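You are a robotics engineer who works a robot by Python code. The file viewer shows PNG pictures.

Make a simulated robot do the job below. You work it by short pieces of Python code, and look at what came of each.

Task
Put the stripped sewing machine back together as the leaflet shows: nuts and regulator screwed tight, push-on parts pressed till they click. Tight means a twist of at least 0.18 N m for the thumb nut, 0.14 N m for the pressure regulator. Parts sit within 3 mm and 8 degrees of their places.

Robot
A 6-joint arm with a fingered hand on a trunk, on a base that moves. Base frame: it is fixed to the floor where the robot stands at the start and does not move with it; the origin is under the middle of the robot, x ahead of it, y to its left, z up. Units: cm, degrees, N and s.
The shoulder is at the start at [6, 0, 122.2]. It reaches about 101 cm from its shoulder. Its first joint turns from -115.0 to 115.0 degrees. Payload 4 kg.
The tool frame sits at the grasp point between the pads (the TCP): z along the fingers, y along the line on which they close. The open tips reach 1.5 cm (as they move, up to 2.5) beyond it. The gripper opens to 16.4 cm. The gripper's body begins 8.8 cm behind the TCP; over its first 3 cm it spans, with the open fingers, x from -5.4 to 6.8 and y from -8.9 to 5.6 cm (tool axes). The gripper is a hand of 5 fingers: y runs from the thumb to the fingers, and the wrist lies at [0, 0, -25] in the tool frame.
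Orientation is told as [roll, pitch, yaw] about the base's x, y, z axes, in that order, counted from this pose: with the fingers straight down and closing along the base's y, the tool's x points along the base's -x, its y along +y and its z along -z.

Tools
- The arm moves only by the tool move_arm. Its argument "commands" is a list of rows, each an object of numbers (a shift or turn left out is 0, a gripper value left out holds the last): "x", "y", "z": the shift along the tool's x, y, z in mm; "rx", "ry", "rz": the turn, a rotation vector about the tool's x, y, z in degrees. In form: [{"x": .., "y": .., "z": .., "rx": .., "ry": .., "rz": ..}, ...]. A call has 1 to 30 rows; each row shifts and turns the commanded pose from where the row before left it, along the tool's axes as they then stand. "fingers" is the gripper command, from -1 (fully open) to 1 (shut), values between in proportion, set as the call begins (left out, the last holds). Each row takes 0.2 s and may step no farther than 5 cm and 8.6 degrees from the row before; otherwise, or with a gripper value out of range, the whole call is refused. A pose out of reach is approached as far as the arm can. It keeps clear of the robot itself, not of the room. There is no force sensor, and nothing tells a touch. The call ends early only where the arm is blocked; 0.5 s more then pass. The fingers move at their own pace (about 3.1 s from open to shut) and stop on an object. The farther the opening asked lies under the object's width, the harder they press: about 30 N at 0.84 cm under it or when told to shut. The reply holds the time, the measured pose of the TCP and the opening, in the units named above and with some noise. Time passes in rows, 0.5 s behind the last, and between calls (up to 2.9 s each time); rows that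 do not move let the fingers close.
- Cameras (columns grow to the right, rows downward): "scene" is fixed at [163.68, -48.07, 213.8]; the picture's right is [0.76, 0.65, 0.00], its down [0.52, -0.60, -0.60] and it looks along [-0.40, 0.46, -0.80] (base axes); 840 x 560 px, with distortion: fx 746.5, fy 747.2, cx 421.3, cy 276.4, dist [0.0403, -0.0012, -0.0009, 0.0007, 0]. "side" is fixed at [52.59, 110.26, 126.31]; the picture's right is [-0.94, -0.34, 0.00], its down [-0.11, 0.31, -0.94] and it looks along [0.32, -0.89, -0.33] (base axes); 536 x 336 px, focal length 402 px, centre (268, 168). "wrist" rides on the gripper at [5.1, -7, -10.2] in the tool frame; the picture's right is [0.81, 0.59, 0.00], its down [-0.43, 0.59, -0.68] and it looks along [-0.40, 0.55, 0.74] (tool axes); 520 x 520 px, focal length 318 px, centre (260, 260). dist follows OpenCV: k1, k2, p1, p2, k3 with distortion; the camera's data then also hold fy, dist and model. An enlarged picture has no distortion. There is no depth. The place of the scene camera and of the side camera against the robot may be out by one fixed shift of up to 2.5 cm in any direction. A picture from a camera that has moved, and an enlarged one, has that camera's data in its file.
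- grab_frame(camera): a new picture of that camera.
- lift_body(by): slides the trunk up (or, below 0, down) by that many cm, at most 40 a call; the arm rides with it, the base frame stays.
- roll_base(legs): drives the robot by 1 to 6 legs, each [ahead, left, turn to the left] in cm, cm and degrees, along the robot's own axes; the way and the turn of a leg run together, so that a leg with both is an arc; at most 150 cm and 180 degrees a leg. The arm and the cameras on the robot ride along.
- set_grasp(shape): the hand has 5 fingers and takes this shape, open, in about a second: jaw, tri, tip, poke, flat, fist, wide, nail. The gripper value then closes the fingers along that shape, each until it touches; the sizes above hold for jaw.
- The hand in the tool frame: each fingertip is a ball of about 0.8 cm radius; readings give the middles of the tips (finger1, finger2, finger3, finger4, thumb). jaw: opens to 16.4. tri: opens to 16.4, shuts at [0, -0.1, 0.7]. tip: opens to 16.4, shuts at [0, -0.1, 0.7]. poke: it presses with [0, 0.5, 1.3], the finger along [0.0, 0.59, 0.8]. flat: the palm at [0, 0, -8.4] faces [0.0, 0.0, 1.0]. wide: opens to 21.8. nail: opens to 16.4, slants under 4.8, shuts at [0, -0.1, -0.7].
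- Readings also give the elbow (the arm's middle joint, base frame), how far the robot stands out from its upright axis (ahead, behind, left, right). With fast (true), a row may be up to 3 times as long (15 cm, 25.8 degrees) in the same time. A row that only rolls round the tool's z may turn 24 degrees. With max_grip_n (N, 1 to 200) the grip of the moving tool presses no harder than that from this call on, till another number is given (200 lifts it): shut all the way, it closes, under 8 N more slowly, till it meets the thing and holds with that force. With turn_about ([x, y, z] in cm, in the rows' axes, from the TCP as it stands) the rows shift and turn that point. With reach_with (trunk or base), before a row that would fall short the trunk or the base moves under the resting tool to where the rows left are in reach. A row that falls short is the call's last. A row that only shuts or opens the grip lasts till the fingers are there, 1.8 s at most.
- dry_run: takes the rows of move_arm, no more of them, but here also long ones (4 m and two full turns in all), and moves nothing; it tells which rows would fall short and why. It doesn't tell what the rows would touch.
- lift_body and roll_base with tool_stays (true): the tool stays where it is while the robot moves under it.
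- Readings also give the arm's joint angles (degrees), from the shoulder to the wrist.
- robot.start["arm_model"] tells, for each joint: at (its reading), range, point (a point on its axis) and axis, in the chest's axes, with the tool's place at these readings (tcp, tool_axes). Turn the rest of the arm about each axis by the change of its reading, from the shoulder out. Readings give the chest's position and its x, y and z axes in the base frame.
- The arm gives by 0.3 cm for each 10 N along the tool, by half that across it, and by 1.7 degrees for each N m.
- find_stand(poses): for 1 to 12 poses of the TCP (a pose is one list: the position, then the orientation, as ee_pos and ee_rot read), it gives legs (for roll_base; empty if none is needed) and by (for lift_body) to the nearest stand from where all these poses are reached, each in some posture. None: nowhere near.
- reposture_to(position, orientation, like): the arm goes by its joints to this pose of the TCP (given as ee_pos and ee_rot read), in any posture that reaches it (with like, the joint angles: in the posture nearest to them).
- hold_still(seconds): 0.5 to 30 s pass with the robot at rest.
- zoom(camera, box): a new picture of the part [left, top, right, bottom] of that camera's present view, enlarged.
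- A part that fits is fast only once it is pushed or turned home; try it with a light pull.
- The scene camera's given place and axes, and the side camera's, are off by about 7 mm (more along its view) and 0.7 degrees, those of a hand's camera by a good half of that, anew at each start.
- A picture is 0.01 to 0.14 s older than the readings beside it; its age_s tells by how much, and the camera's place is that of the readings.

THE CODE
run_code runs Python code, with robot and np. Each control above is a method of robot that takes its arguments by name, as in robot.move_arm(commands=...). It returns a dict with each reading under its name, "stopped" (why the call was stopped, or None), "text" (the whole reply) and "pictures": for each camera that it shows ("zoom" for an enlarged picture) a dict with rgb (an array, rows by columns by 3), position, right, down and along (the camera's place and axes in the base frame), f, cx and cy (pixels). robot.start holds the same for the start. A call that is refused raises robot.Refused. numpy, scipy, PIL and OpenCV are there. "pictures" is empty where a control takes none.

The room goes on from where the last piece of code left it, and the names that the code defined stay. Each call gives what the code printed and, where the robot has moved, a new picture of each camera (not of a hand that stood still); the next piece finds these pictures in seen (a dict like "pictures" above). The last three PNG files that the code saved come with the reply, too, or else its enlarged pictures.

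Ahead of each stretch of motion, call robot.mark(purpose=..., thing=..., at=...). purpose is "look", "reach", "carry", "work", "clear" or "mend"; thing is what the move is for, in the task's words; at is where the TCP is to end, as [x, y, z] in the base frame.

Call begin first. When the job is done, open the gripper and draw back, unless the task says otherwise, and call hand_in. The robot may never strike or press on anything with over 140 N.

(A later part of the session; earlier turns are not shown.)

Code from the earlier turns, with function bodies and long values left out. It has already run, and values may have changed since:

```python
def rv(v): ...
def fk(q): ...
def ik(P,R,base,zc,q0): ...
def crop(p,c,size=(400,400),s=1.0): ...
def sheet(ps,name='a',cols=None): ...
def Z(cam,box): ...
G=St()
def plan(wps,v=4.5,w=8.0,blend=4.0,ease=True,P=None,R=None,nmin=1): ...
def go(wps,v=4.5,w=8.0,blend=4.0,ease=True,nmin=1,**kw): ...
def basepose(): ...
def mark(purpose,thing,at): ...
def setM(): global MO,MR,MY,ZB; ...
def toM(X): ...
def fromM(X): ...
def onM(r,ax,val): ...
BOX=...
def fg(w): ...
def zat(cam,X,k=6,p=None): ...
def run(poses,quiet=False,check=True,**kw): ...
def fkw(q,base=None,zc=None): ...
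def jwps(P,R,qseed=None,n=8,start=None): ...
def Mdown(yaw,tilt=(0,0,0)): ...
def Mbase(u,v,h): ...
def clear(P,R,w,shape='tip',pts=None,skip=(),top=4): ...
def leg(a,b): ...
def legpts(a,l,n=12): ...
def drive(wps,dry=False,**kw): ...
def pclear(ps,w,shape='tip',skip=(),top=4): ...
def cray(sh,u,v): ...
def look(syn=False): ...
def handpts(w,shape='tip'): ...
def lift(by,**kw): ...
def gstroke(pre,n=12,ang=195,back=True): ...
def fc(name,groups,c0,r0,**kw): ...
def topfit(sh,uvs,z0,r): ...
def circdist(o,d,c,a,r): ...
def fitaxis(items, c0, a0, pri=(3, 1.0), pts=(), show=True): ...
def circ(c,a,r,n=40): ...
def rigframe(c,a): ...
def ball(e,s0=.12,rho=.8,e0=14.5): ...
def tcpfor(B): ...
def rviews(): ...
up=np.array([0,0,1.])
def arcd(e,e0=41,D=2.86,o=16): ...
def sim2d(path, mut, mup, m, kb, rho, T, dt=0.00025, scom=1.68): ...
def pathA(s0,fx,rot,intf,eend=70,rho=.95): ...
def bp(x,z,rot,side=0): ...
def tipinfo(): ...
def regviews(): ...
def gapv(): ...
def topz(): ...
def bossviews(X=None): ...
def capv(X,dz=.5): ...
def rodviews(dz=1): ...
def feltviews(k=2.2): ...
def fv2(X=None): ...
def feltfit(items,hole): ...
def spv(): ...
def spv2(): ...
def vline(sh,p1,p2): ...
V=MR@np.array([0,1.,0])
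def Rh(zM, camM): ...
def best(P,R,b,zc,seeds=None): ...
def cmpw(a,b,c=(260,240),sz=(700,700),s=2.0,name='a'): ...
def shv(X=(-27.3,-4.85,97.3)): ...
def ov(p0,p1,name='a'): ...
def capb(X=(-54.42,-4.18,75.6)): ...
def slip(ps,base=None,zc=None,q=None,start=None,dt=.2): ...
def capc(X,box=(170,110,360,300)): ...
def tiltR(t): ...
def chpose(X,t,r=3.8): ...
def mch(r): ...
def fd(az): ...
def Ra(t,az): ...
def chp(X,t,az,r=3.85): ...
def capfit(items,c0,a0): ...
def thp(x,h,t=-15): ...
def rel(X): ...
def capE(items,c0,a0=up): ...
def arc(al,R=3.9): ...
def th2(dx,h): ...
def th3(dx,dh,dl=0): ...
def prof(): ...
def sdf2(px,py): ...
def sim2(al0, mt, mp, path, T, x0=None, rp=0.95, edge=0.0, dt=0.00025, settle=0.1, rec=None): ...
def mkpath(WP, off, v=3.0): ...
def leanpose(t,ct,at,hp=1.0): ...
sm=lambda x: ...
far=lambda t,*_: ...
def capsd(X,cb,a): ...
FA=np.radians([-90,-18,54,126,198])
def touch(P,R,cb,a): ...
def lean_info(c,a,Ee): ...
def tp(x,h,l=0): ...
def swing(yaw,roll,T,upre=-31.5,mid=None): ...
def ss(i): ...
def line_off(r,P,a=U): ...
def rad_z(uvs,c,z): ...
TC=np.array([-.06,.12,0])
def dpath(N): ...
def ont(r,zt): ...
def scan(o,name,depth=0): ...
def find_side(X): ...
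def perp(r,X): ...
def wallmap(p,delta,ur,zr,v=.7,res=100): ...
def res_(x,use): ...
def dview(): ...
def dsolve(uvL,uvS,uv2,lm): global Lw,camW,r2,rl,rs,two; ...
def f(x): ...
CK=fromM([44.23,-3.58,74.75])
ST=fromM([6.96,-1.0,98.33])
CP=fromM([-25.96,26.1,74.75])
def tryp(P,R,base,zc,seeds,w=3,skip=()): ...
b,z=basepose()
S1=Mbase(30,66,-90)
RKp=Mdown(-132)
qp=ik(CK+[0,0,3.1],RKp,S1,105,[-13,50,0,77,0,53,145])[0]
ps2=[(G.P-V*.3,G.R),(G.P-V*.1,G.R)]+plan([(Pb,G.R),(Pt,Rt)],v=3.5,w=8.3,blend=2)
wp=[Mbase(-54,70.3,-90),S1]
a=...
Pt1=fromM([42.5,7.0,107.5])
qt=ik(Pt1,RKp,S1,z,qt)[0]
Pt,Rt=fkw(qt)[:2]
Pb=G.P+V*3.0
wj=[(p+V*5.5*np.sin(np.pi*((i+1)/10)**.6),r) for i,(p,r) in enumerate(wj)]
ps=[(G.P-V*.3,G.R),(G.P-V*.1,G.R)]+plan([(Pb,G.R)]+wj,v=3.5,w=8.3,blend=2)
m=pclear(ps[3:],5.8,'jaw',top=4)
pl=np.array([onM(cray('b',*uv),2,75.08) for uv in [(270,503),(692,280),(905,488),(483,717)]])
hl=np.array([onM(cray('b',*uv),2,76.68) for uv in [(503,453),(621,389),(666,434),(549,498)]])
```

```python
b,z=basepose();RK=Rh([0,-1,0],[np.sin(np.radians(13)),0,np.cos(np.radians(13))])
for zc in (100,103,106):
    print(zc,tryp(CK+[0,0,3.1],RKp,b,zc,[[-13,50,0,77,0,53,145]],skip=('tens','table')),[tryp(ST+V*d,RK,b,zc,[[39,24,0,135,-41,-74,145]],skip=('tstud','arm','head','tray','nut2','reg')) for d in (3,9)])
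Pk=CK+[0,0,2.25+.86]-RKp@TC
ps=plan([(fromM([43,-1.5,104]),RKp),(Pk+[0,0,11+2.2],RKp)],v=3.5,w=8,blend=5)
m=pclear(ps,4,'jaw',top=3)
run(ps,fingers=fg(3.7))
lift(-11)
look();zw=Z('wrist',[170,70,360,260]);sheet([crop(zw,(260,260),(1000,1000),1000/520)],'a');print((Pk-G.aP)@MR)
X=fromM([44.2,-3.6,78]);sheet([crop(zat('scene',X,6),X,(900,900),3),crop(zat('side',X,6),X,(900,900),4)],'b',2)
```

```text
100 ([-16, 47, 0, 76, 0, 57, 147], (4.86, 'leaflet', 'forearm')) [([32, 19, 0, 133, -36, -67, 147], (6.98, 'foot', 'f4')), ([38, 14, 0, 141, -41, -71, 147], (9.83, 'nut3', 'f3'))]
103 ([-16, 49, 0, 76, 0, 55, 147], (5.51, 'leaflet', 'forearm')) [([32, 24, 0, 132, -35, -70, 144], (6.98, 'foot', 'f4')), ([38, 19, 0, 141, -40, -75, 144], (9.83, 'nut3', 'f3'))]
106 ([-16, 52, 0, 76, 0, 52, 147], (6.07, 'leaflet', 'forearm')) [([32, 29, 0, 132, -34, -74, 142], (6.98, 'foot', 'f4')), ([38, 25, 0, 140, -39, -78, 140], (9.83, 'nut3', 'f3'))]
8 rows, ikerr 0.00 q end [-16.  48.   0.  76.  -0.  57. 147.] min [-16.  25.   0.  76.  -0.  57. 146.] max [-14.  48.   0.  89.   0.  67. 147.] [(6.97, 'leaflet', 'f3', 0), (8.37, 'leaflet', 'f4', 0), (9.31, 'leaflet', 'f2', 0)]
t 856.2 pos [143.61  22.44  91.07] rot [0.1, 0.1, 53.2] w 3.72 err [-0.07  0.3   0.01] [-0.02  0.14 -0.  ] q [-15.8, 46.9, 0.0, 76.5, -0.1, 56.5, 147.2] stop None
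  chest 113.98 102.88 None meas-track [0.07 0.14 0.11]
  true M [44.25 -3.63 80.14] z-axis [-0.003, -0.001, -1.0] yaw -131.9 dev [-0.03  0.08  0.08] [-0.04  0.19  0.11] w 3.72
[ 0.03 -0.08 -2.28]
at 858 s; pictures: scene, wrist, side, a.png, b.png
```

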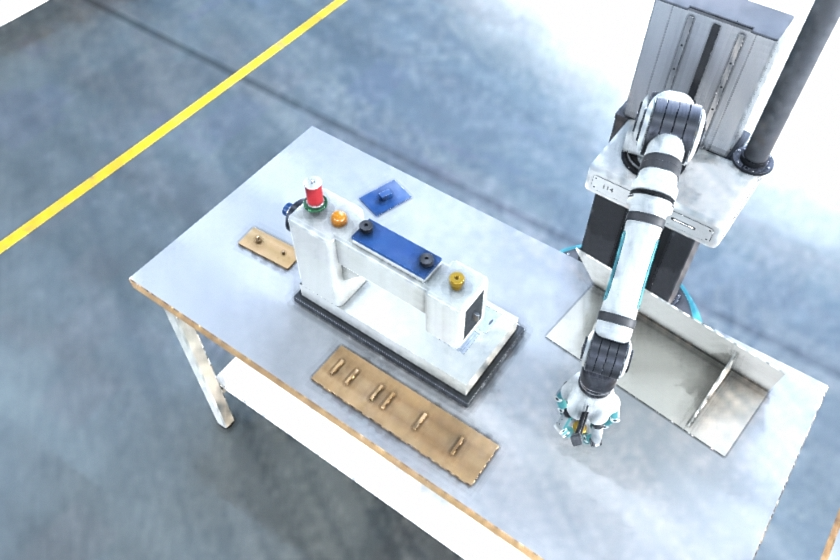

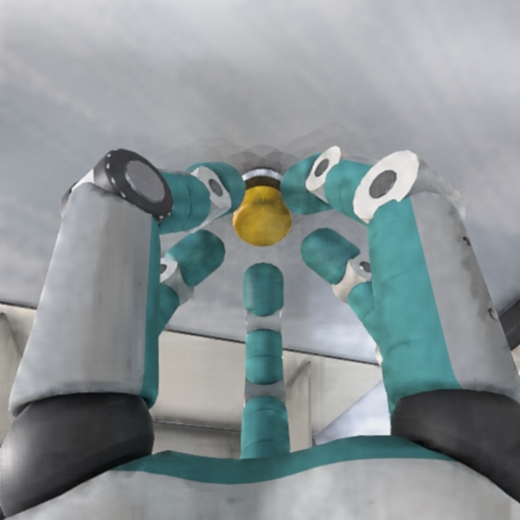

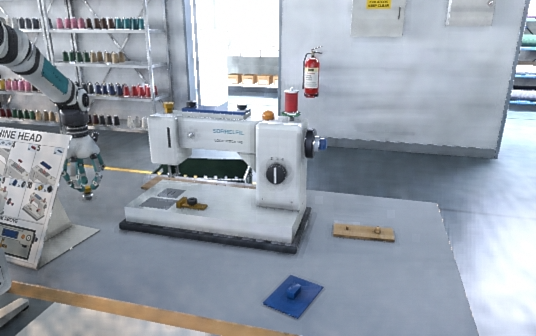

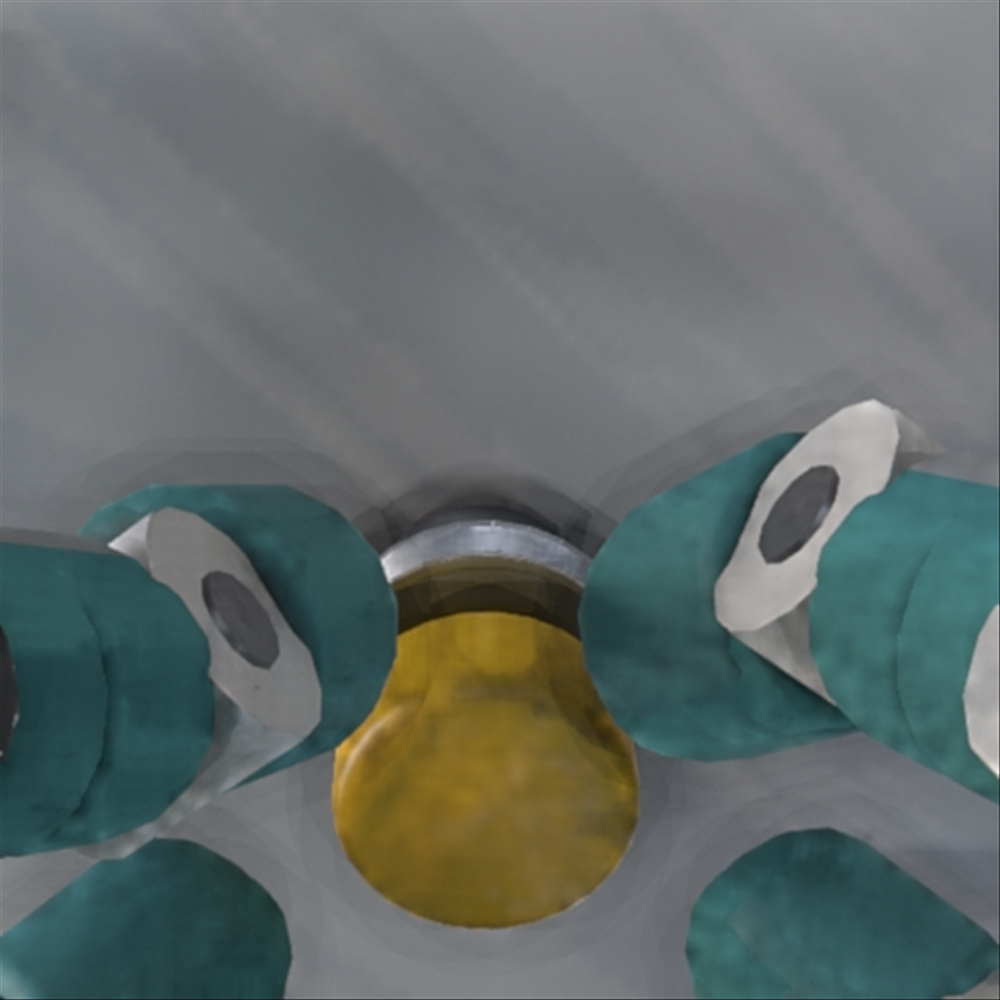

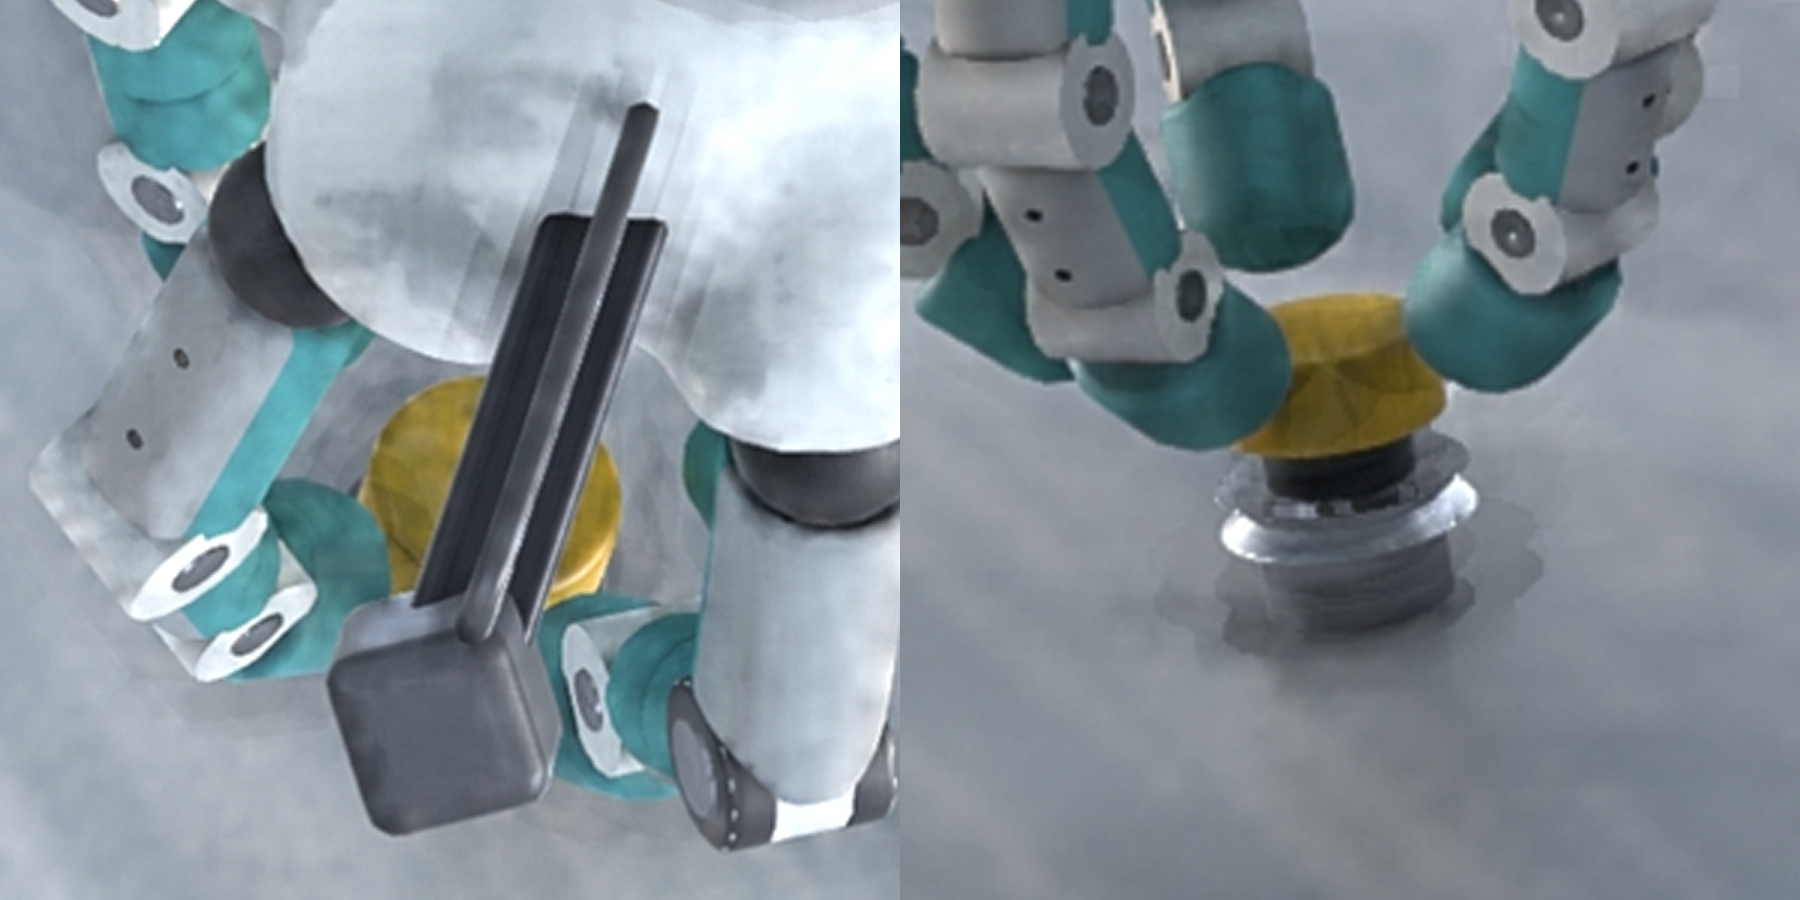

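```python
it=[('a',[(333,790),(345,850),(400,905),(485,928),(570,905),(625,850),(639,790)],3.68,1.33),
    ('a',[(405,632),(440,617),(490,611),(540,619),(578,637)],2.65,1.36),('a',[(395,580),(440,559),(490,554),(540,564),(580,585)],1.77,1.46),('a',[(385,552),(430,529),(490,520),(545,531),(588,558)],1.29,1.53)]
c6,a6=fitaxis(it,CK,up,pri=((3,3,.15),.005));print(G.aR.T@(c6-G.aP))
c7,a7=fitaxis(it,CK,up,pri=((3,3,.01),.005))
Pk=np.r_[c7[:2],74.75+2.22+.86]-RKp@TC;d=(Pk-G.aP)@MR;print(d)
run([(G.P+MR@d*[1,1,s],G.R) for s in (.3,.7,.93,1)])
look();zw=Z('wrist',[170,110,360,300]);sheet([crop(zw,(260,260),(900,900),900/520)],'a');print((Pk-G.aP)@MR)
sheet([crop(zat('side',X,6),X,(1100,900),5)],'b')
```

```text
axis c [44.26 -3.6  74.83] dir [0.0, -0.003, 1.0] azim -86.6 elev 89.8 res 0.020
[-0.04 -0.01  5.31]
  axis c [44.25 -3.56 74.75] dir [0.0, -0.002, 1.0] azim -87.7 elev 89.9 res 0.031
[ 0.05 -0.06 -2.31]
t 859.1 pos [143.7   22.12  77.81] rot [0.1, 0.1, 53.2] w 3.72 err [-0.04  0.04  0.06] [-0.02  0.14 -0.  ] q [-15.9, 49.2, 0.0, 76.1, -0.1, 54.5, 147.3] stop None
  true M [44.18 -3.73 77.73] z-axis [-0.003, -0.003, -1.0] yaw -132.0 dev [-0.15  0.04 -0.02] [-0.19  0.19 -0.02] w 3.72
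[0.12 0.04 0.1 ]
at 859 s; pictures: scene, wrist, side, a.png, b.png
```

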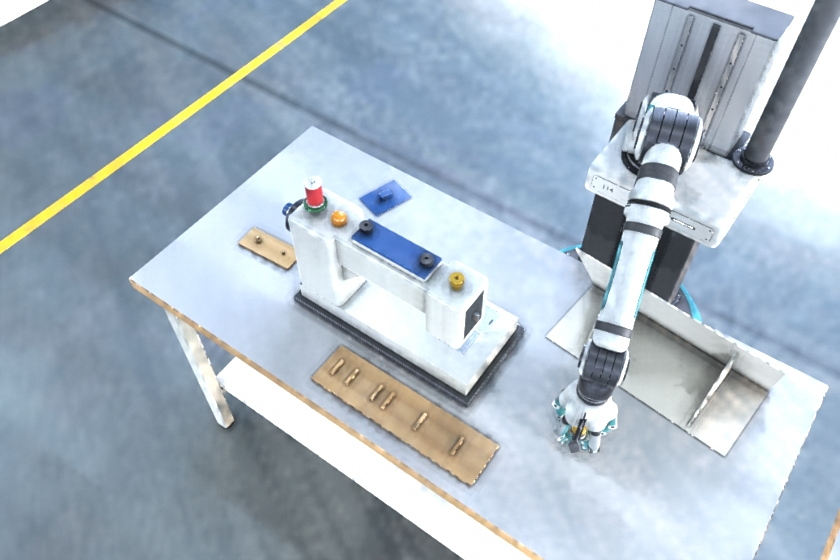

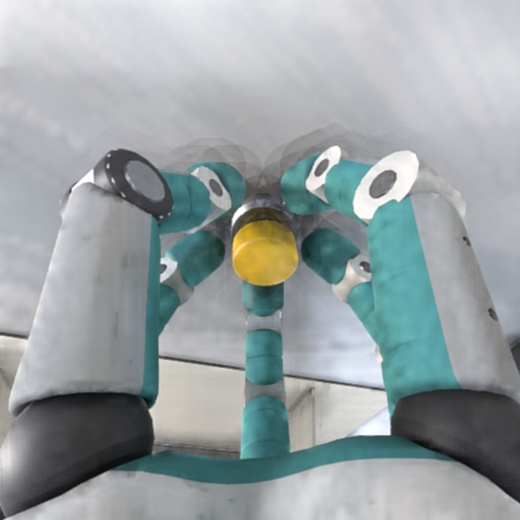

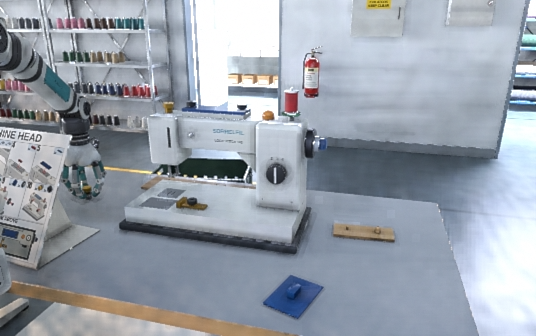

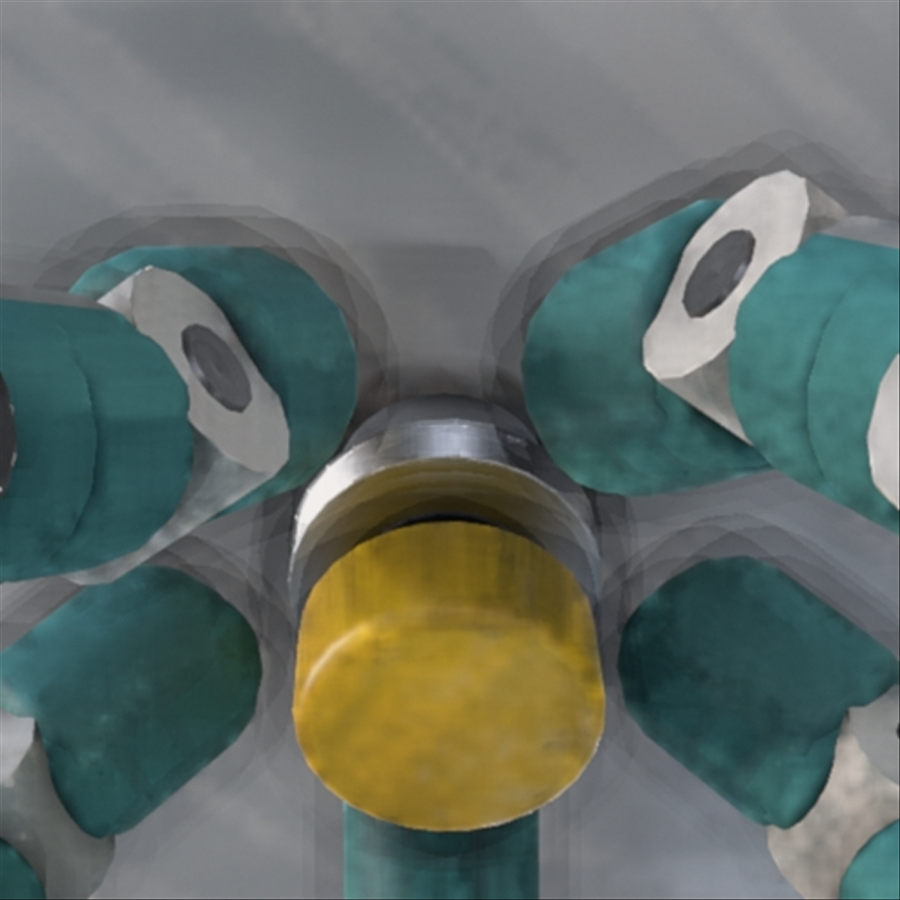

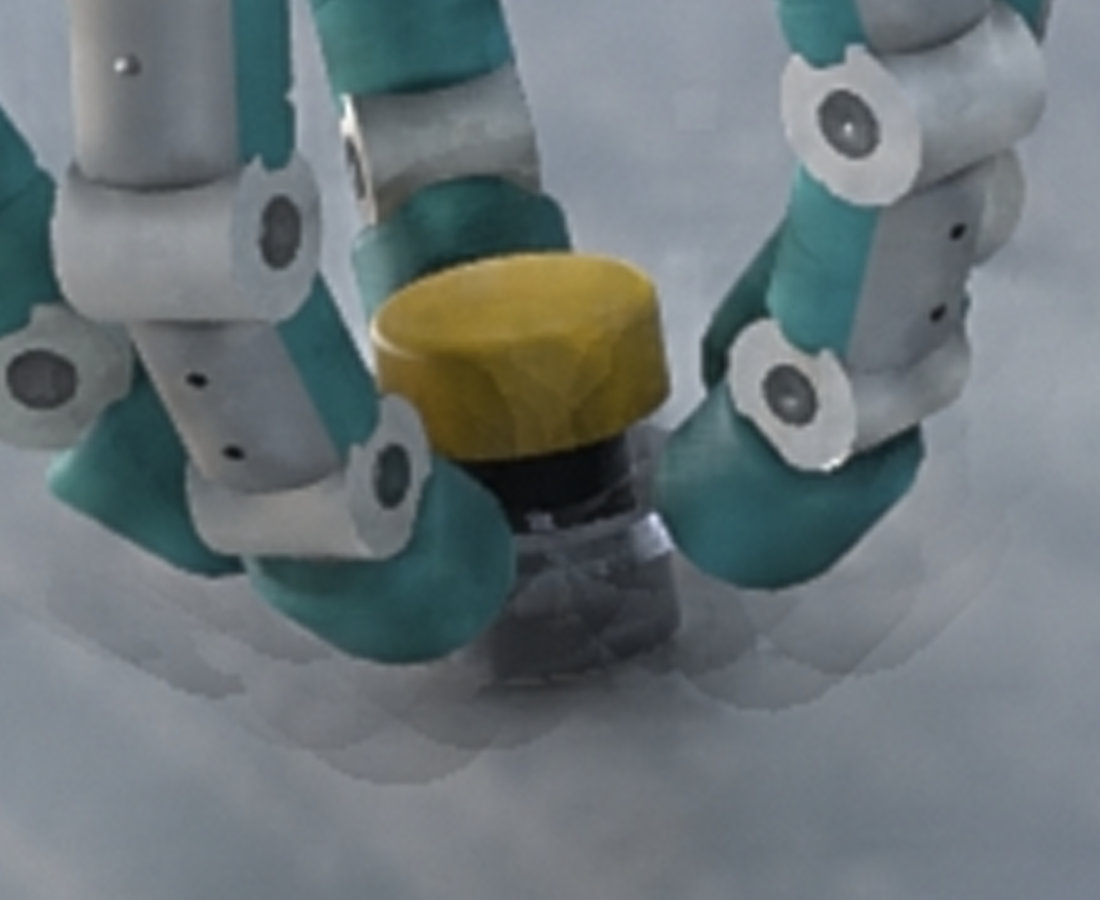

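```python
P1=G.P+MR@np.array([.07,.03,.13])
run([(P1,G.R)]*4,fingers=1,max_grip_n=10,quiet=True)
print(G.r['width'],G.r['fingertips'])
look();zA=Z('wrist',[170,110,360,300]);sheet([crop(zA,(260,260),(900,900),900/520)],'a')
sheet([crop(zat('side',X,6),X,(1100,900),5)],'b')
```

```text
2.2 [[1.95, -0.67, 0.69], [1.1, 1.49, 0.71], [-1.12, 1.51, 0.64], [-1.87, -0.63, 0.59], [-0.01, -1.91, 0.66]]
  true M [44.26 -3.53 77.91] z-axis [-0.004, -0.002, -1.0] yaw -132.0 dev [-0.14  0.21  0.03] [-0.09  0.23  0.04] w 2.2
at 860 s; pictures: scene, wrist, side, a.png, b.png
```

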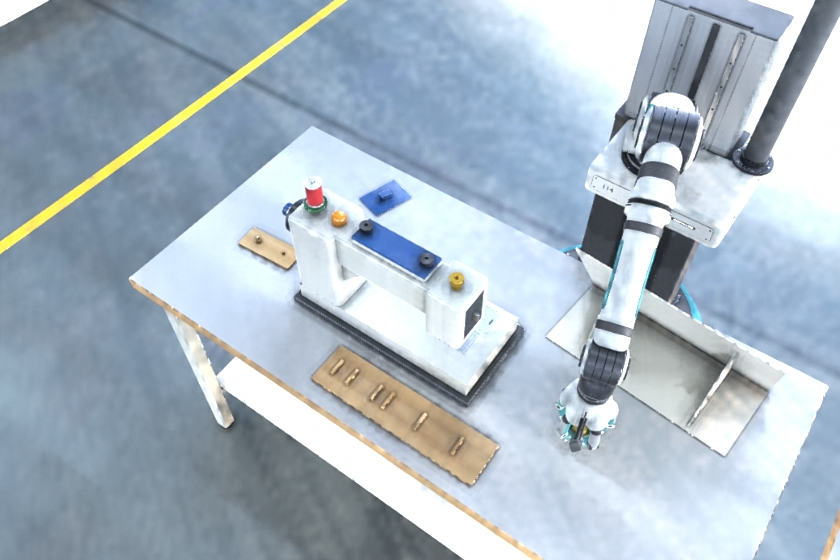

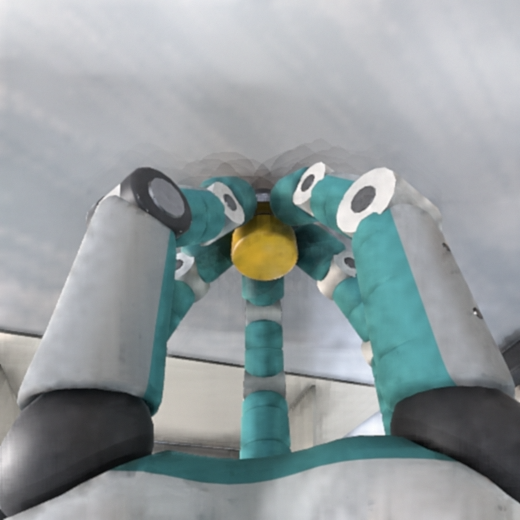

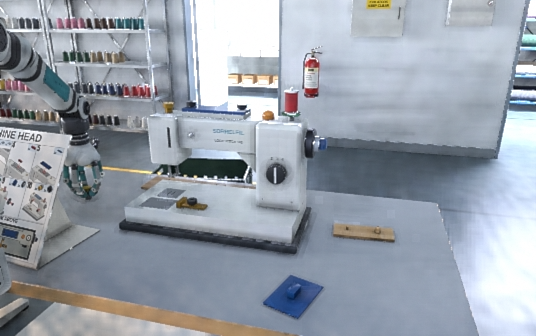

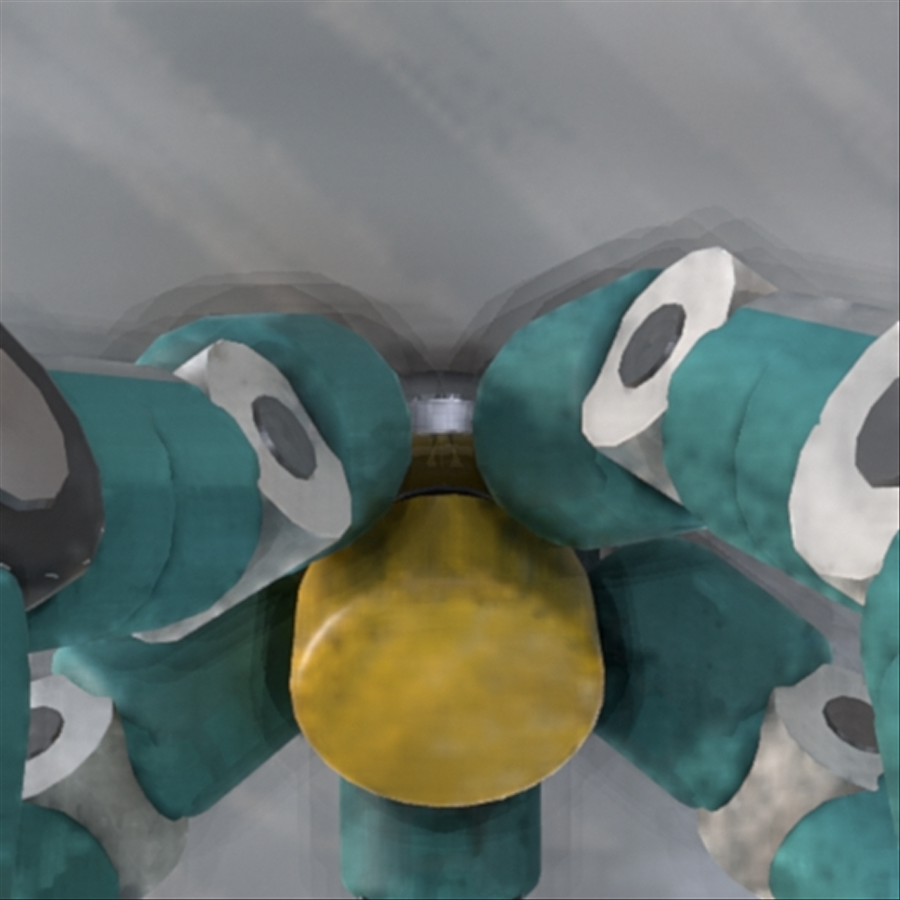

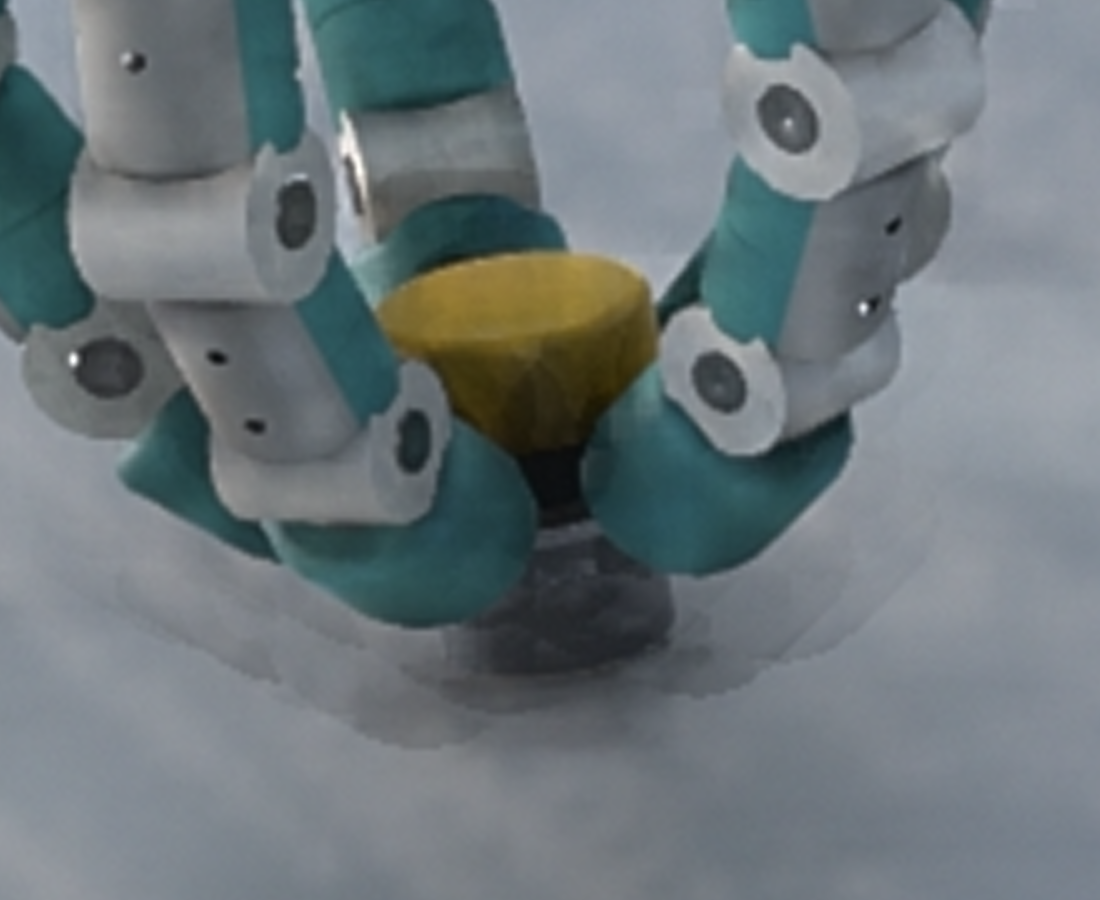

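```python
import inspect
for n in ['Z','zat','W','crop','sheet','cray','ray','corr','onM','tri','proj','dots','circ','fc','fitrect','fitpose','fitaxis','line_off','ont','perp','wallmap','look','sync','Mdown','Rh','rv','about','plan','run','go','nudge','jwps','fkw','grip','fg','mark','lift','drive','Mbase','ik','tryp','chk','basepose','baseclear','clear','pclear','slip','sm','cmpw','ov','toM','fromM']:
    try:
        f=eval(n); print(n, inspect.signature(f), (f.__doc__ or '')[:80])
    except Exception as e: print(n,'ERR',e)
print(ST,CK,CP,TC,FA)
print(RK); print(RKp)
print([k for k in vars(G).keys()][-40:])
```

```text
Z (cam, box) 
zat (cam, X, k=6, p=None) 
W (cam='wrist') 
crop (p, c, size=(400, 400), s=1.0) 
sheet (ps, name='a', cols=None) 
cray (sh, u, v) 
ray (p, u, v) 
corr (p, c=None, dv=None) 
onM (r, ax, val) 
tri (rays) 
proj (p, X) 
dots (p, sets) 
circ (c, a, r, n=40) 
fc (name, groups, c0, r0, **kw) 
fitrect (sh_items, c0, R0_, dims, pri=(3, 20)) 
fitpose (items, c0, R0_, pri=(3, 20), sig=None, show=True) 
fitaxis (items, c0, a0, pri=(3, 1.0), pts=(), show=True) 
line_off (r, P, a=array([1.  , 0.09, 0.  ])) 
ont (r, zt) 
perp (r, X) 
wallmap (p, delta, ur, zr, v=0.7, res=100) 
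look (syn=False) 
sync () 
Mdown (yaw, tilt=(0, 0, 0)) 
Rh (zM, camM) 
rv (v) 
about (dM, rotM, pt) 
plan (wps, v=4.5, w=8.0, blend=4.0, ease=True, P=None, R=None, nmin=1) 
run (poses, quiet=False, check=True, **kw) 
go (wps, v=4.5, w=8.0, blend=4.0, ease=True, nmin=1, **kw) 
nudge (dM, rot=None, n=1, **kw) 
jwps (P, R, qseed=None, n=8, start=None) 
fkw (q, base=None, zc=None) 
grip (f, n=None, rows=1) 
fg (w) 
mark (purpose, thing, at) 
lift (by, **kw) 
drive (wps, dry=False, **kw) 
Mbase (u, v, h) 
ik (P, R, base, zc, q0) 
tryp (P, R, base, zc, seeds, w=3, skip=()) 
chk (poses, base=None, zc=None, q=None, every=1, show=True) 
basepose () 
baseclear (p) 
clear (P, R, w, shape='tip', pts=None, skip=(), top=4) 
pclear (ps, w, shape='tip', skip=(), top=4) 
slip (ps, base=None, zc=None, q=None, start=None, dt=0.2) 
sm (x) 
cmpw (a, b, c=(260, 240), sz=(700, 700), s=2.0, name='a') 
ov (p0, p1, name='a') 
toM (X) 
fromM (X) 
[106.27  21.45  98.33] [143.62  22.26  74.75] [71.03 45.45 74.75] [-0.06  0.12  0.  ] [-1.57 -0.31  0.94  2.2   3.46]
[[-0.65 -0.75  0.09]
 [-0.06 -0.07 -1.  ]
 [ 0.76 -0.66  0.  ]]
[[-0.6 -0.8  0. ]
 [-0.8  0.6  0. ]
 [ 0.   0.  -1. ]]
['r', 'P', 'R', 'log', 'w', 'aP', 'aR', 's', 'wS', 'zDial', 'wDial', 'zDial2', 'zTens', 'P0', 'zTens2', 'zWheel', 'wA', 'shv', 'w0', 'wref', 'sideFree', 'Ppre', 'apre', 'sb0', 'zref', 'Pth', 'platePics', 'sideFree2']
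at 860 s; pictures: none, as the robot has not moved
```

```python
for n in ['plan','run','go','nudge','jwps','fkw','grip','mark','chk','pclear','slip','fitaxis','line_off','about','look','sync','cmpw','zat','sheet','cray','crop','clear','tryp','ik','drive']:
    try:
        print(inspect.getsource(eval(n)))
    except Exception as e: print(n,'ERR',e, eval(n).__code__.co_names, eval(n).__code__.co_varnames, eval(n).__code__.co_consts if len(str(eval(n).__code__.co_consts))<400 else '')
```

```text
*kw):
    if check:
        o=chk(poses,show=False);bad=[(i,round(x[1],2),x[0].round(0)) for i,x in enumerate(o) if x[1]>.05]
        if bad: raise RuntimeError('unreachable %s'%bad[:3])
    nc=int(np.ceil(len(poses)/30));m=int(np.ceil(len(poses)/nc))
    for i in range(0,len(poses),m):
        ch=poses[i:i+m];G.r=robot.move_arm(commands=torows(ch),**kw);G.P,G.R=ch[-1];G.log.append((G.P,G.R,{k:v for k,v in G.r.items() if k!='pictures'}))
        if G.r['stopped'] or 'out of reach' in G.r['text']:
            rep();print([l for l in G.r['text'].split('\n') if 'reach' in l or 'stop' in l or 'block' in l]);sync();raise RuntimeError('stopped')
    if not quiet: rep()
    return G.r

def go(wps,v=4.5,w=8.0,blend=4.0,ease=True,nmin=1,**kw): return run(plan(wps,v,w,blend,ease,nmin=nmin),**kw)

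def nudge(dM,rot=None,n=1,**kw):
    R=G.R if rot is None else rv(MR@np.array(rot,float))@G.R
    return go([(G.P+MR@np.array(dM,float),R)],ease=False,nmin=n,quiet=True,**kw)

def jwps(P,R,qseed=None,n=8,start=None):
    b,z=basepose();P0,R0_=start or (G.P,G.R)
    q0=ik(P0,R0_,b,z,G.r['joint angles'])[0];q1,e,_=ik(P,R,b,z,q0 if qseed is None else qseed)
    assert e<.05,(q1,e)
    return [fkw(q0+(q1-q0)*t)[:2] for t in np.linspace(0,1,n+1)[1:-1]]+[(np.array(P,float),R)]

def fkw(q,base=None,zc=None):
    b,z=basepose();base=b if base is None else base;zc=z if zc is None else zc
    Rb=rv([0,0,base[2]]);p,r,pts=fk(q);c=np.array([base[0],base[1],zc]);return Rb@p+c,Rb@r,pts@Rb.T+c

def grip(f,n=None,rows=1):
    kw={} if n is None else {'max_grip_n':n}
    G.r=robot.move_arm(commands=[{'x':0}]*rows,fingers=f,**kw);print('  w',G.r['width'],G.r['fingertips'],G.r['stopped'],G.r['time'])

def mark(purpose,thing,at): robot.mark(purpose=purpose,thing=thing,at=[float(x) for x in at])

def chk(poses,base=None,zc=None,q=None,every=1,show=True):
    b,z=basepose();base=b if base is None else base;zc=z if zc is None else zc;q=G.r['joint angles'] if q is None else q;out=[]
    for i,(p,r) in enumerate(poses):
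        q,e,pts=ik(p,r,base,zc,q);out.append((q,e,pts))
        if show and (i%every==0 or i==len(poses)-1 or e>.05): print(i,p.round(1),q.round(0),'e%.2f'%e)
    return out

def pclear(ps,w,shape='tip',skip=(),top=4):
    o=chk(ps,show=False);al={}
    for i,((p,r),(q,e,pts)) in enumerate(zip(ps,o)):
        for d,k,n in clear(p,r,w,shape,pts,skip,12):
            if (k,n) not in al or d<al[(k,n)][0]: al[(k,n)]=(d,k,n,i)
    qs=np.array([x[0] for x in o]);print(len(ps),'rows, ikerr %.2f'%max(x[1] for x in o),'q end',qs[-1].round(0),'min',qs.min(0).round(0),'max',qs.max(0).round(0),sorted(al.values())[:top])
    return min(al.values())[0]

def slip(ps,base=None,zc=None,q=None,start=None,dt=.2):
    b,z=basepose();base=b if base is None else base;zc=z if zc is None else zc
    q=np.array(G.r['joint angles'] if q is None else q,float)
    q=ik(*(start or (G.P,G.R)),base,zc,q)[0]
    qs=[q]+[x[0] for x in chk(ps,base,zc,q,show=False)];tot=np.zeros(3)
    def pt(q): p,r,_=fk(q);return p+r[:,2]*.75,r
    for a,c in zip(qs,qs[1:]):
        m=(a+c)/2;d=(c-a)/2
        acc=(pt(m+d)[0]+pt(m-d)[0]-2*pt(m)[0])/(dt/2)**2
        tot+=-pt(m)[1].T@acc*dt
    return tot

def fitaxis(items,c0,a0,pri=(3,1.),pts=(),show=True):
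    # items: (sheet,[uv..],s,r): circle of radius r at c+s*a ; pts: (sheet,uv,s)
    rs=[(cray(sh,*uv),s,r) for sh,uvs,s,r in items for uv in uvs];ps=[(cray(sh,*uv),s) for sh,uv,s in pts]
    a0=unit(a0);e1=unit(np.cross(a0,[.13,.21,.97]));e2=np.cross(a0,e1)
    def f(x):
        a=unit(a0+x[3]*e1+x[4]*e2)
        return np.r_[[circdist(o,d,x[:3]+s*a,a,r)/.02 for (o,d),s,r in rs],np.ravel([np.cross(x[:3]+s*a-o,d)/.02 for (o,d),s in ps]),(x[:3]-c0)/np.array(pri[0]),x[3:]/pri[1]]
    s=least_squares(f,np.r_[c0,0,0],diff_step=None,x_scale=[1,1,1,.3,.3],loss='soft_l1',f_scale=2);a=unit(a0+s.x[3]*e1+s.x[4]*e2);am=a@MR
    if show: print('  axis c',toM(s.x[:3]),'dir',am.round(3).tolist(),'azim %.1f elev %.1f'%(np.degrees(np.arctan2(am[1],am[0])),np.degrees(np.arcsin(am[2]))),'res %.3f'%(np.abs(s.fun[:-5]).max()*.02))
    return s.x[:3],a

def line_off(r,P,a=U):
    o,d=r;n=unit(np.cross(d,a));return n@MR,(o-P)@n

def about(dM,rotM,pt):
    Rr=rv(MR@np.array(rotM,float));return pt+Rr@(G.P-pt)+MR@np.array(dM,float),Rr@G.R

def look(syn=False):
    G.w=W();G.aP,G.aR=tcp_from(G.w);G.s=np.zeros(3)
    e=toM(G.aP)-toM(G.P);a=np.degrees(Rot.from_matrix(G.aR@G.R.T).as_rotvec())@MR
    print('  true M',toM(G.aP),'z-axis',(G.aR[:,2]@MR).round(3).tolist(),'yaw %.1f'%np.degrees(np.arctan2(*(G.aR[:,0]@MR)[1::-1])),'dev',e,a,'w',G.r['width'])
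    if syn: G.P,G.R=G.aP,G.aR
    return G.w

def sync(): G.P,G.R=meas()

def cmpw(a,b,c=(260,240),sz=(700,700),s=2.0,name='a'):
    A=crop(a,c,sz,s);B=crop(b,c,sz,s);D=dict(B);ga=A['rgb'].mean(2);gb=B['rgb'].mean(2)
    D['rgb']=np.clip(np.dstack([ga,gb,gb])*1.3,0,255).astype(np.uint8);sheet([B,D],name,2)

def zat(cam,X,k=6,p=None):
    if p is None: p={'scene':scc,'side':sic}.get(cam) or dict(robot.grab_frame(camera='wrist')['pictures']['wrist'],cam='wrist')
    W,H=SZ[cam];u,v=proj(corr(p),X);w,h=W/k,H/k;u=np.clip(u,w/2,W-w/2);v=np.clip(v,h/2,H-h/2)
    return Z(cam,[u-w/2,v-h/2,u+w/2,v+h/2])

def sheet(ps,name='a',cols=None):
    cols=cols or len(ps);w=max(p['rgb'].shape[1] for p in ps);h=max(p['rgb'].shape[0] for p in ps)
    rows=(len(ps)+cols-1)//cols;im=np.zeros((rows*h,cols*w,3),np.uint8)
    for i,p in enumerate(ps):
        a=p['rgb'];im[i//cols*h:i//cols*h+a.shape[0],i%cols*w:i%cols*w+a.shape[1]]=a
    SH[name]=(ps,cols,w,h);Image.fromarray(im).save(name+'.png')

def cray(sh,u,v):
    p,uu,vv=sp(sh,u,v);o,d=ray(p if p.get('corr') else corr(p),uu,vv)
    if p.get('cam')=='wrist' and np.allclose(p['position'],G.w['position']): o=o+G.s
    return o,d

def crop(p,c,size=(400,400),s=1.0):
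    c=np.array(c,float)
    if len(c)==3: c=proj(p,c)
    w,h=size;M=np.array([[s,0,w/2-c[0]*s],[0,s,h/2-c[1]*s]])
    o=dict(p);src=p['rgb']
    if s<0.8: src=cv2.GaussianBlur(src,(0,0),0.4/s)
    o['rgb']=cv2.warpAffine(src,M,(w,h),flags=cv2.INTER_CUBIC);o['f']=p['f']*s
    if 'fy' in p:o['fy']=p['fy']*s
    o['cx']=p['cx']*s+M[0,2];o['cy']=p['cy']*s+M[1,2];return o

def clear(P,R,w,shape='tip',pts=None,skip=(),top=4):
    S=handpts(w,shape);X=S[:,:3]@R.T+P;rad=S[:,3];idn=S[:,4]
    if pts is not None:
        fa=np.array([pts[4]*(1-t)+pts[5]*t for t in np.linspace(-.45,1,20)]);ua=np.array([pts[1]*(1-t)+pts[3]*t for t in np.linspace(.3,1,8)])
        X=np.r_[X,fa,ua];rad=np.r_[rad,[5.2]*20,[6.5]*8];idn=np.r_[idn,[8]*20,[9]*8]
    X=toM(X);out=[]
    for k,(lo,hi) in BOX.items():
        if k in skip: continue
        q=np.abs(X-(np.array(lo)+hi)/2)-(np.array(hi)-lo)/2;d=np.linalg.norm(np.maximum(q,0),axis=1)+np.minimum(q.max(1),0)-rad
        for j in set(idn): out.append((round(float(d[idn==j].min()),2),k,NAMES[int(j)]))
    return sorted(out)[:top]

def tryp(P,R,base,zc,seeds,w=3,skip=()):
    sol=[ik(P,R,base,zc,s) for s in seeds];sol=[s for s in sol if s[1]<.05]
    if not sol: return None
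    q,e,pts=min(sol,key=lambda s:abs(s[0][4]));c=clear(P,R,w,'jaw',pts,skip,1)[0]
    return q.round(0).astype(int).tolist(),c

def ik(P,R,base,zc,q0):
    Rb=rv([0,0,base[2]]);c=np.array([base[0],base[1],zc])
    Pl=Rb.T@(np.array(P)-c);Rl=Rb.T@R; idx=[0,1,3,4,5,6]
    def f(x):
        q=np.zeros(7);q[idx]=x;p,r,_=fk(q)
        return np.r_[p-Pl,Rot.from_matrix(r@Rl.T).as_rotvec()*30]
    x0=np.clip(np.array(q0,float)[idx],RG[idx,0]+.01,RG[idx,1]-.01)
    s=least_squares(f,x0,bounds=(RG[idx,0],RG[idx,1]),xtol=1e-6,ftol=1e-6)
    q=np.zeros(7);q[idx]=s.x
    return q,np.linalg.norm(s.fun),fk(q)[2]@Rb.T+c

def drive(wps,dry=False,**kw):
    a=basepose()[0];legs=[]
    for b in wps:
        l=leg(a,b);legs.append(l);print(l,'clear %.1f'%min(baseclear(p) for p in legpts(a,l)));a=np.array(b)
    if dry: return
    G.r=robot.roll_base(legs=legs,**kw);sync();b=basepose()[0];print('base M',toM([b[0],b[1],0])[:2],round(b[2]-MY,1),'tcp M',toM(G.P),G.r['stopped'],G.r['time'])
at 860 s; pictures: none, as the robot has not moved
```

```python
look()
print(BOX)
print('STM',toM(ST))
P1=G.P+np.array([0,0,6.])
Pa=fromM([38,0,95]);Pb=fromM([25,8,104]);Pc=ST+8*V+np.array([0,0,0.3])
qs=[38,19,0,141,-40,-75,144]
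w=jwps(Pc,RK,qs,n=10,start=(P1,G.R))
for p,r in w: print(toM(p),(r[:,2]@MR).round(2))
ps=plan([(P1,G.R)]+w,v=1.5,w=3.0)
pclear(ps,2.2,'jaw',top=8);print(slip(ps)*0.019)
```

```text
  true M [44.26 -3.53 77.91] z-axis [-0.004, -0.002, -1.0] yaw -132.0 dev [-0.14  0.21  0.03] [-0.09  0.23  0.04] w 2.2
{'bed': ([-22, -9.9, 76.5], [22, 9.9, 80.93]), 'plinth': ([-23.2, -11.2, 74.62], [23.2, 11.2, 76.5]), 'head': ([10.8, -10, 89.9], [19, 0.6, 102.9]), 'arm': ([-11, -8.4, 94.4], [10.8, -1, 102.85]), 'pillar': ([-22, -9.9, 80.84], [-11, 0.7, 102.85]), 'tray': ([-7.07, -7.6, 102.85], [9.95, -2, 104.78]), 'foot': ([13.8, -5, 85.8], [15.2, -0.6, 90]), 'reg': ([13.7, -6.2, 102.8], [16.55, -3.4, 105.6]), 'shaft': ([-26.85, -5.45, 96.7], [-22, -4.25, 97.95]), 'table': ([-58.4, -28.8, 70], [81.2, 36.35, 74.7]), 'leaflet': ([28, 13.3, 74.6], [73, 29, 102]), 'tens': ([42.8, -5.1, 74.7], [45.8, -2.1, 78.5]), 'board1': ([-45.9, -6.9, 74.7], [-30.6, 0.3, 75.55]), 'board2': ([-6.5, -24.8, 74.7], [33, -14.8, 75.5]), 'tstud': ([6.45, -1, 97.8], [7.5, 0.35, 98.85]), 'dpeg': ([np.float64(-16.856595534963297), 0.7, np.float64(90.37431706417857)], [np.float64(-15.456595534963299), 2, np.float64(91.17431706417858)]), 'guide': ([1.1, 4.2, 81], [7.4, 6.7, 81.65]), 'fence': ([7.35, 3.45, 81], [8.6, 7.45, 82.65]), 'leafbase': ([28, 10, 74.6], [71, 29, 75.1]), 'strut2': ([60.5, 11, 74.6], [62.5, 29, 95]), 'nut1': ([-6.9, -6.1, 104.7], [-4.25, -3.5, 106.4]), 'nut2': ([7.1, -6.1, 104.7], [9.8, -3.5, 106.4]), 'nut3': ([3.65, 4.15, 81.6], [6.3, 6.75, 83.1]), 'fplate': ([-31.3, 19.7, 74.7], [-20.6, 32.5, 75.15]), 'boss': ([-14.1, -6.45, 102.8], [-10.85, -3.2, 104.9]), 'spstud': ([-20.1, -6.65, 102.8], [-16.4, -3.0, 111.1]), 'plate_h': ([-27.2, 24.4, 74.7], [-24.7, 27.95, 76.7]), 'feltd': ([-20.7, -7.25, 104.3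], [-15.8, -2.4, 104.8]), 'hwheel': ([-24.55, -8.65, 93.5], [-22, -1.0, 101.15]), 'hub': ([-25.65, -6.85, 95.3], [-24.5, -2.8, 99.35]), 'peg1': ([-42.4, -3.9, 75.5], [-40.9, -2.3, 77.35]), 'peg2': ([-34.5, -3, 75.5], [-33.85, -2.4, 76.55]), 'cap': ([-27.5, -6.4, 95.8], [-25.6, -3.3, 98.9]), 'dial2': ([-18.6, 0.7, 88.3], [-13.7, 2.85, 93.1])}
STM [ 6.96 -1.   98.33]
[37.69 -7.13 82.93] [-0.02 -0.17 -0.98]
[31.09 -9.44 82.73] [-0.05 -0.33 -0.94]
[ 24.93 -10.64  83.19] [-0.08 -0.48 -0.87]
[ 19.47 -10.75  84.21] [-0.1  -0.61 -0.79]
[14.9  -9.84 85.71] [-0.1  -0.72 -0.68]
[11.34 -7.99 87.62] [-0.1  -0.82 -0.57]
[ 8.83 -5.29 89.89] [-0.08 -0.9  -0.44]
[ 7.32 -1.84 92.49] [-0.06 -0.95 -0.3 ]
[ 6.74  2.29 95.41] [-0.03 -0.99 -0.15]
[ 6.96  7.   98.63] [-0. -1.  0.]
42 rows, ikerr 0.00 q end [ 37.  19.   0. 139. -39. -73. 144.] min [-16.  19.   0.  75. -39. -73. 144.] max [ 37.  49.   0. 139.  -0.  58. 147.] [(-5.35, 'head', 'palm', 24), (-5.09, 'head', 'thumb', 27), (-5.01, 'head', 'cam', 25), (-4.51, 'head', 'f1', 23), (-4.19, 'head', 'wrist', 23), (-3.12, 'arm', 'f1', 30), (-2.56, 'head', 'f2', 23), (-1.91, 'arm', 'palm', 26)]
[0.19 0.07 0.24]
at 860 s; pictures: none, as the robot has not moved
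```

```python
from scipy.optimize import minimize
b_,z_=basepose()
P1=G.P+np.array([0,0,5.])
Pc=ST+7*V+np.array([0,0,0.0])
qa=ik(P1,G.R,b_,z_,G.r['joint angles'])[0];qb=ik(Pc,RK,b_,z_,[38,19,0,141,-40,-75,144])[0]
print(qa,qb)
SK=('tens','tstud','dpeg')
def qpath(x,n):
    A=np.zeros(7);B=np.zeros(7);A[[0,1,3,5]]=x[:4];B[[0,1,3,5]]=x[4:8]
    return [qa+(qb-qa)*t+A*np.sin(np.pi*t)+B*np.sin(2*np.pi*t) for t in np.linspace(0,1,n)]
HS=handpts(2.2,'jaw');HS=np.r_[HS[:,:4],[[0,0,2.2,1.8]]]
LO=np.array([v[0] for k,v in BOX.items() if k not in SK],float);HI=np.array([v[1] for k,v in BOX.items() if k not in SK],float)
def fastclear(p,r,pts,HS=HS):
    X=HS[:,:3]@r.T+p;rad=HS[:,3]
    fa=np.array([pts[4]*(1-t)+pts[5]*t for t in np.linspace(-.45,1,20)]);ua=np.array([pts[1]*(1-t)+pts[3]*t for t in np.linspace(.3,1,8)])
    X=np.r_[X,fa,ua];rad=np.r_[rad,[5.2]*20,[6.5]*8];X=(X-fromM([0,0,0]))@MR
    q=np.abs(X[:,None]-(LO+HI)/2)-(HI-LO)/2;d=np.linalg.norm(np.maximum(q,0),axis=2)+np.minimum(q.max(2),0)-rad[:,None]
    return d.min()
print(fastclear(*fkw(qa)),fastclear(*fkw(qb)))
def cost(x):
    Q=qpath(x,21);F=[fkw(q,b_,z_) for q in Q];P=np.array([f[0] for f in F])
    c=np.array([fastclear(*f) for f in F[1:-1]])
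    return np.sum(np.diff(P,axis=0)**2)*.1+np.sum(np.maximum(0,3.2-c)**2)*20+np.sum(np.diff(np.array(Q),axis=0)**2)*.02
s=minimize(cost,np.array([0,-15,-10,0,0,0,0,0.]),method='Powell',options=dict(maxfev=900,xtol=.3,ftol=1e-3))
print(s.x,s.fun)
for q in qpath(s.x,13):
    f=fkw(q);print(q.round(0),toM(f[0]),(f[1][:,2]@MR).round(2),round(fastclear(*f),1))
G.xk=s.x
```

```text
[-15.9   45.41   0.    74.98  -0.02  59.66 147.27] [ 35.79  20.63   0.   138.06 -38.41 -72.96 143.94]
4.1795415805518035 2.9999992850001362
[  2.5  -49.55  32.57  10.57  -1.81   0.49  -0.25  -1.4 ] 65.25348381947614
[-16.  45.   0.  75.  -0.  60. 147.] [44.4  -3.74 82.88] [-0.  0. -1.] 4.2
[-12.  31.   0.  89.  -3.  51. 147.] [38.55 -3.27 90.32] [-0.01 -0.18 -0.98] 9.3
[ -8.  17.   0. 102.  -6.  42. 147.] [32.81 -1.05 96.31] [-0.03 -0.35 -0.94] 5.9
[ -3.   5.   0. 114. -10.  33. 146.] [ 27.48   2.11 100.49] [-0.07 -0.5  -0.87] 3.1
[  2.  -5.   0. 124. -13.  23. 146.] [ 22.79   5.4  102.98] [-0.12 -0.62 -0.78] 3.1
[  7. -13.   0. 133. -16.  14. 146.] [ 18.8    8.18 104.19] [-0.16 -0.71 -0.69] 3.6
[ 12. -17.   0. 139. -19.   4. 146.] [ 15.51  10.09 104.62] [-0.2  -0.78 -0.59] 6.0
[ 18. -17.   0. 143. -22.  -7. 145.] [ 12.86  10.95 104.6 ] [-0.23 -0.84 -0.5 ] 6.7
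[ 22. -14.   0. 145. -26. -18. 145.] [ 10.8   10.75 104.29] [-0.23 -0.88 -0.41] 6.4
[ 26.  -9.   0. 146. -29. -31. 145.] [  9.27   9.68 103.61] [-0.2  -0.93 -0.32] 5.5
[ 30.  -0.   0. 144. -32. -44. 144.] [  8.2    8.12 102.42] [-0.14 -0.96 -0.22] 4.3
[ 33.  10.   0. 141. -35. -58. 144.] [  7.48   6.66 100.63] [-0.07 -0.99 -0.12] 3.4
[ 36.  21.   0. 138. -38. -73. 144.] [ 6.96  6.   98.33] [-0. -1. -0.] 3.0
at 860 s; pictures: none, as the robot has not moved
```

```python
def cost2(x):
    Q=np.array(qpath(x,21));return cost(x)+np.sum(np.maximum(0,Q[:,3]-142.5)**2)
s=minimize(cost2,G.xk,method='Powell',options=dict(maxfev=700,xtol=.3,ftol=1e-3));G.xk=s.x;print(s.x,s.fun)
mark('carry','tension knob',ST+3.15*V)
go([(P1,G.R)],v=1.5)
look()
zB=Z('wrist',[170,110,360,300])
zs=zat('scene',G.P+np.array([0,0,-2.]),k=8);zi=zat('side',G.P+np.array([0,0,-2.]),k=8)
sheet([crop(zA,(zA['rgb'].shape[1]/2,zA['rgb'].shape[0]/2),(800,800),800/zA['rgb'].shape[1]),crop(zB,(zB['rgb'].shape[1]/2,zB['rgb'].shape[0]/2),(800,800),800/zB['rgb'].shape[1])],'a',2)
sheet([zs,zi],'b',2)
print(zB['rgb'].shape,zs['rgb'].shape,zi['rgb'].shape)
```

```text
[  1.62 -47.27  30.04  15.02  -2.62  -0.94   0.77  -6.12] 64.85162065374621
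t 861.8 pos [143.91  22.17  82.87] rot [0.0, 0.2, 53.3] w 2.24 err [ 0.1   0.06 -0.01] [-0.16  0.12  0.1 ] q [-16.0, 45.0, 0.0, 75.7, -0.1, 59.2, 147.4] stop None
  true M [44.46 -3.72 82.74] z-axis [-0.001, -0.004, -1.0] yaw -132.0 dev [ 0.06  0.02 -0.14] [-0.22  0.08  0.05] w 2.24
(520, 520, 3) (564, 840, 3) (336, 536, 3)
at 862 s; pictures: scene, wrist, side, a.png, b.png
```

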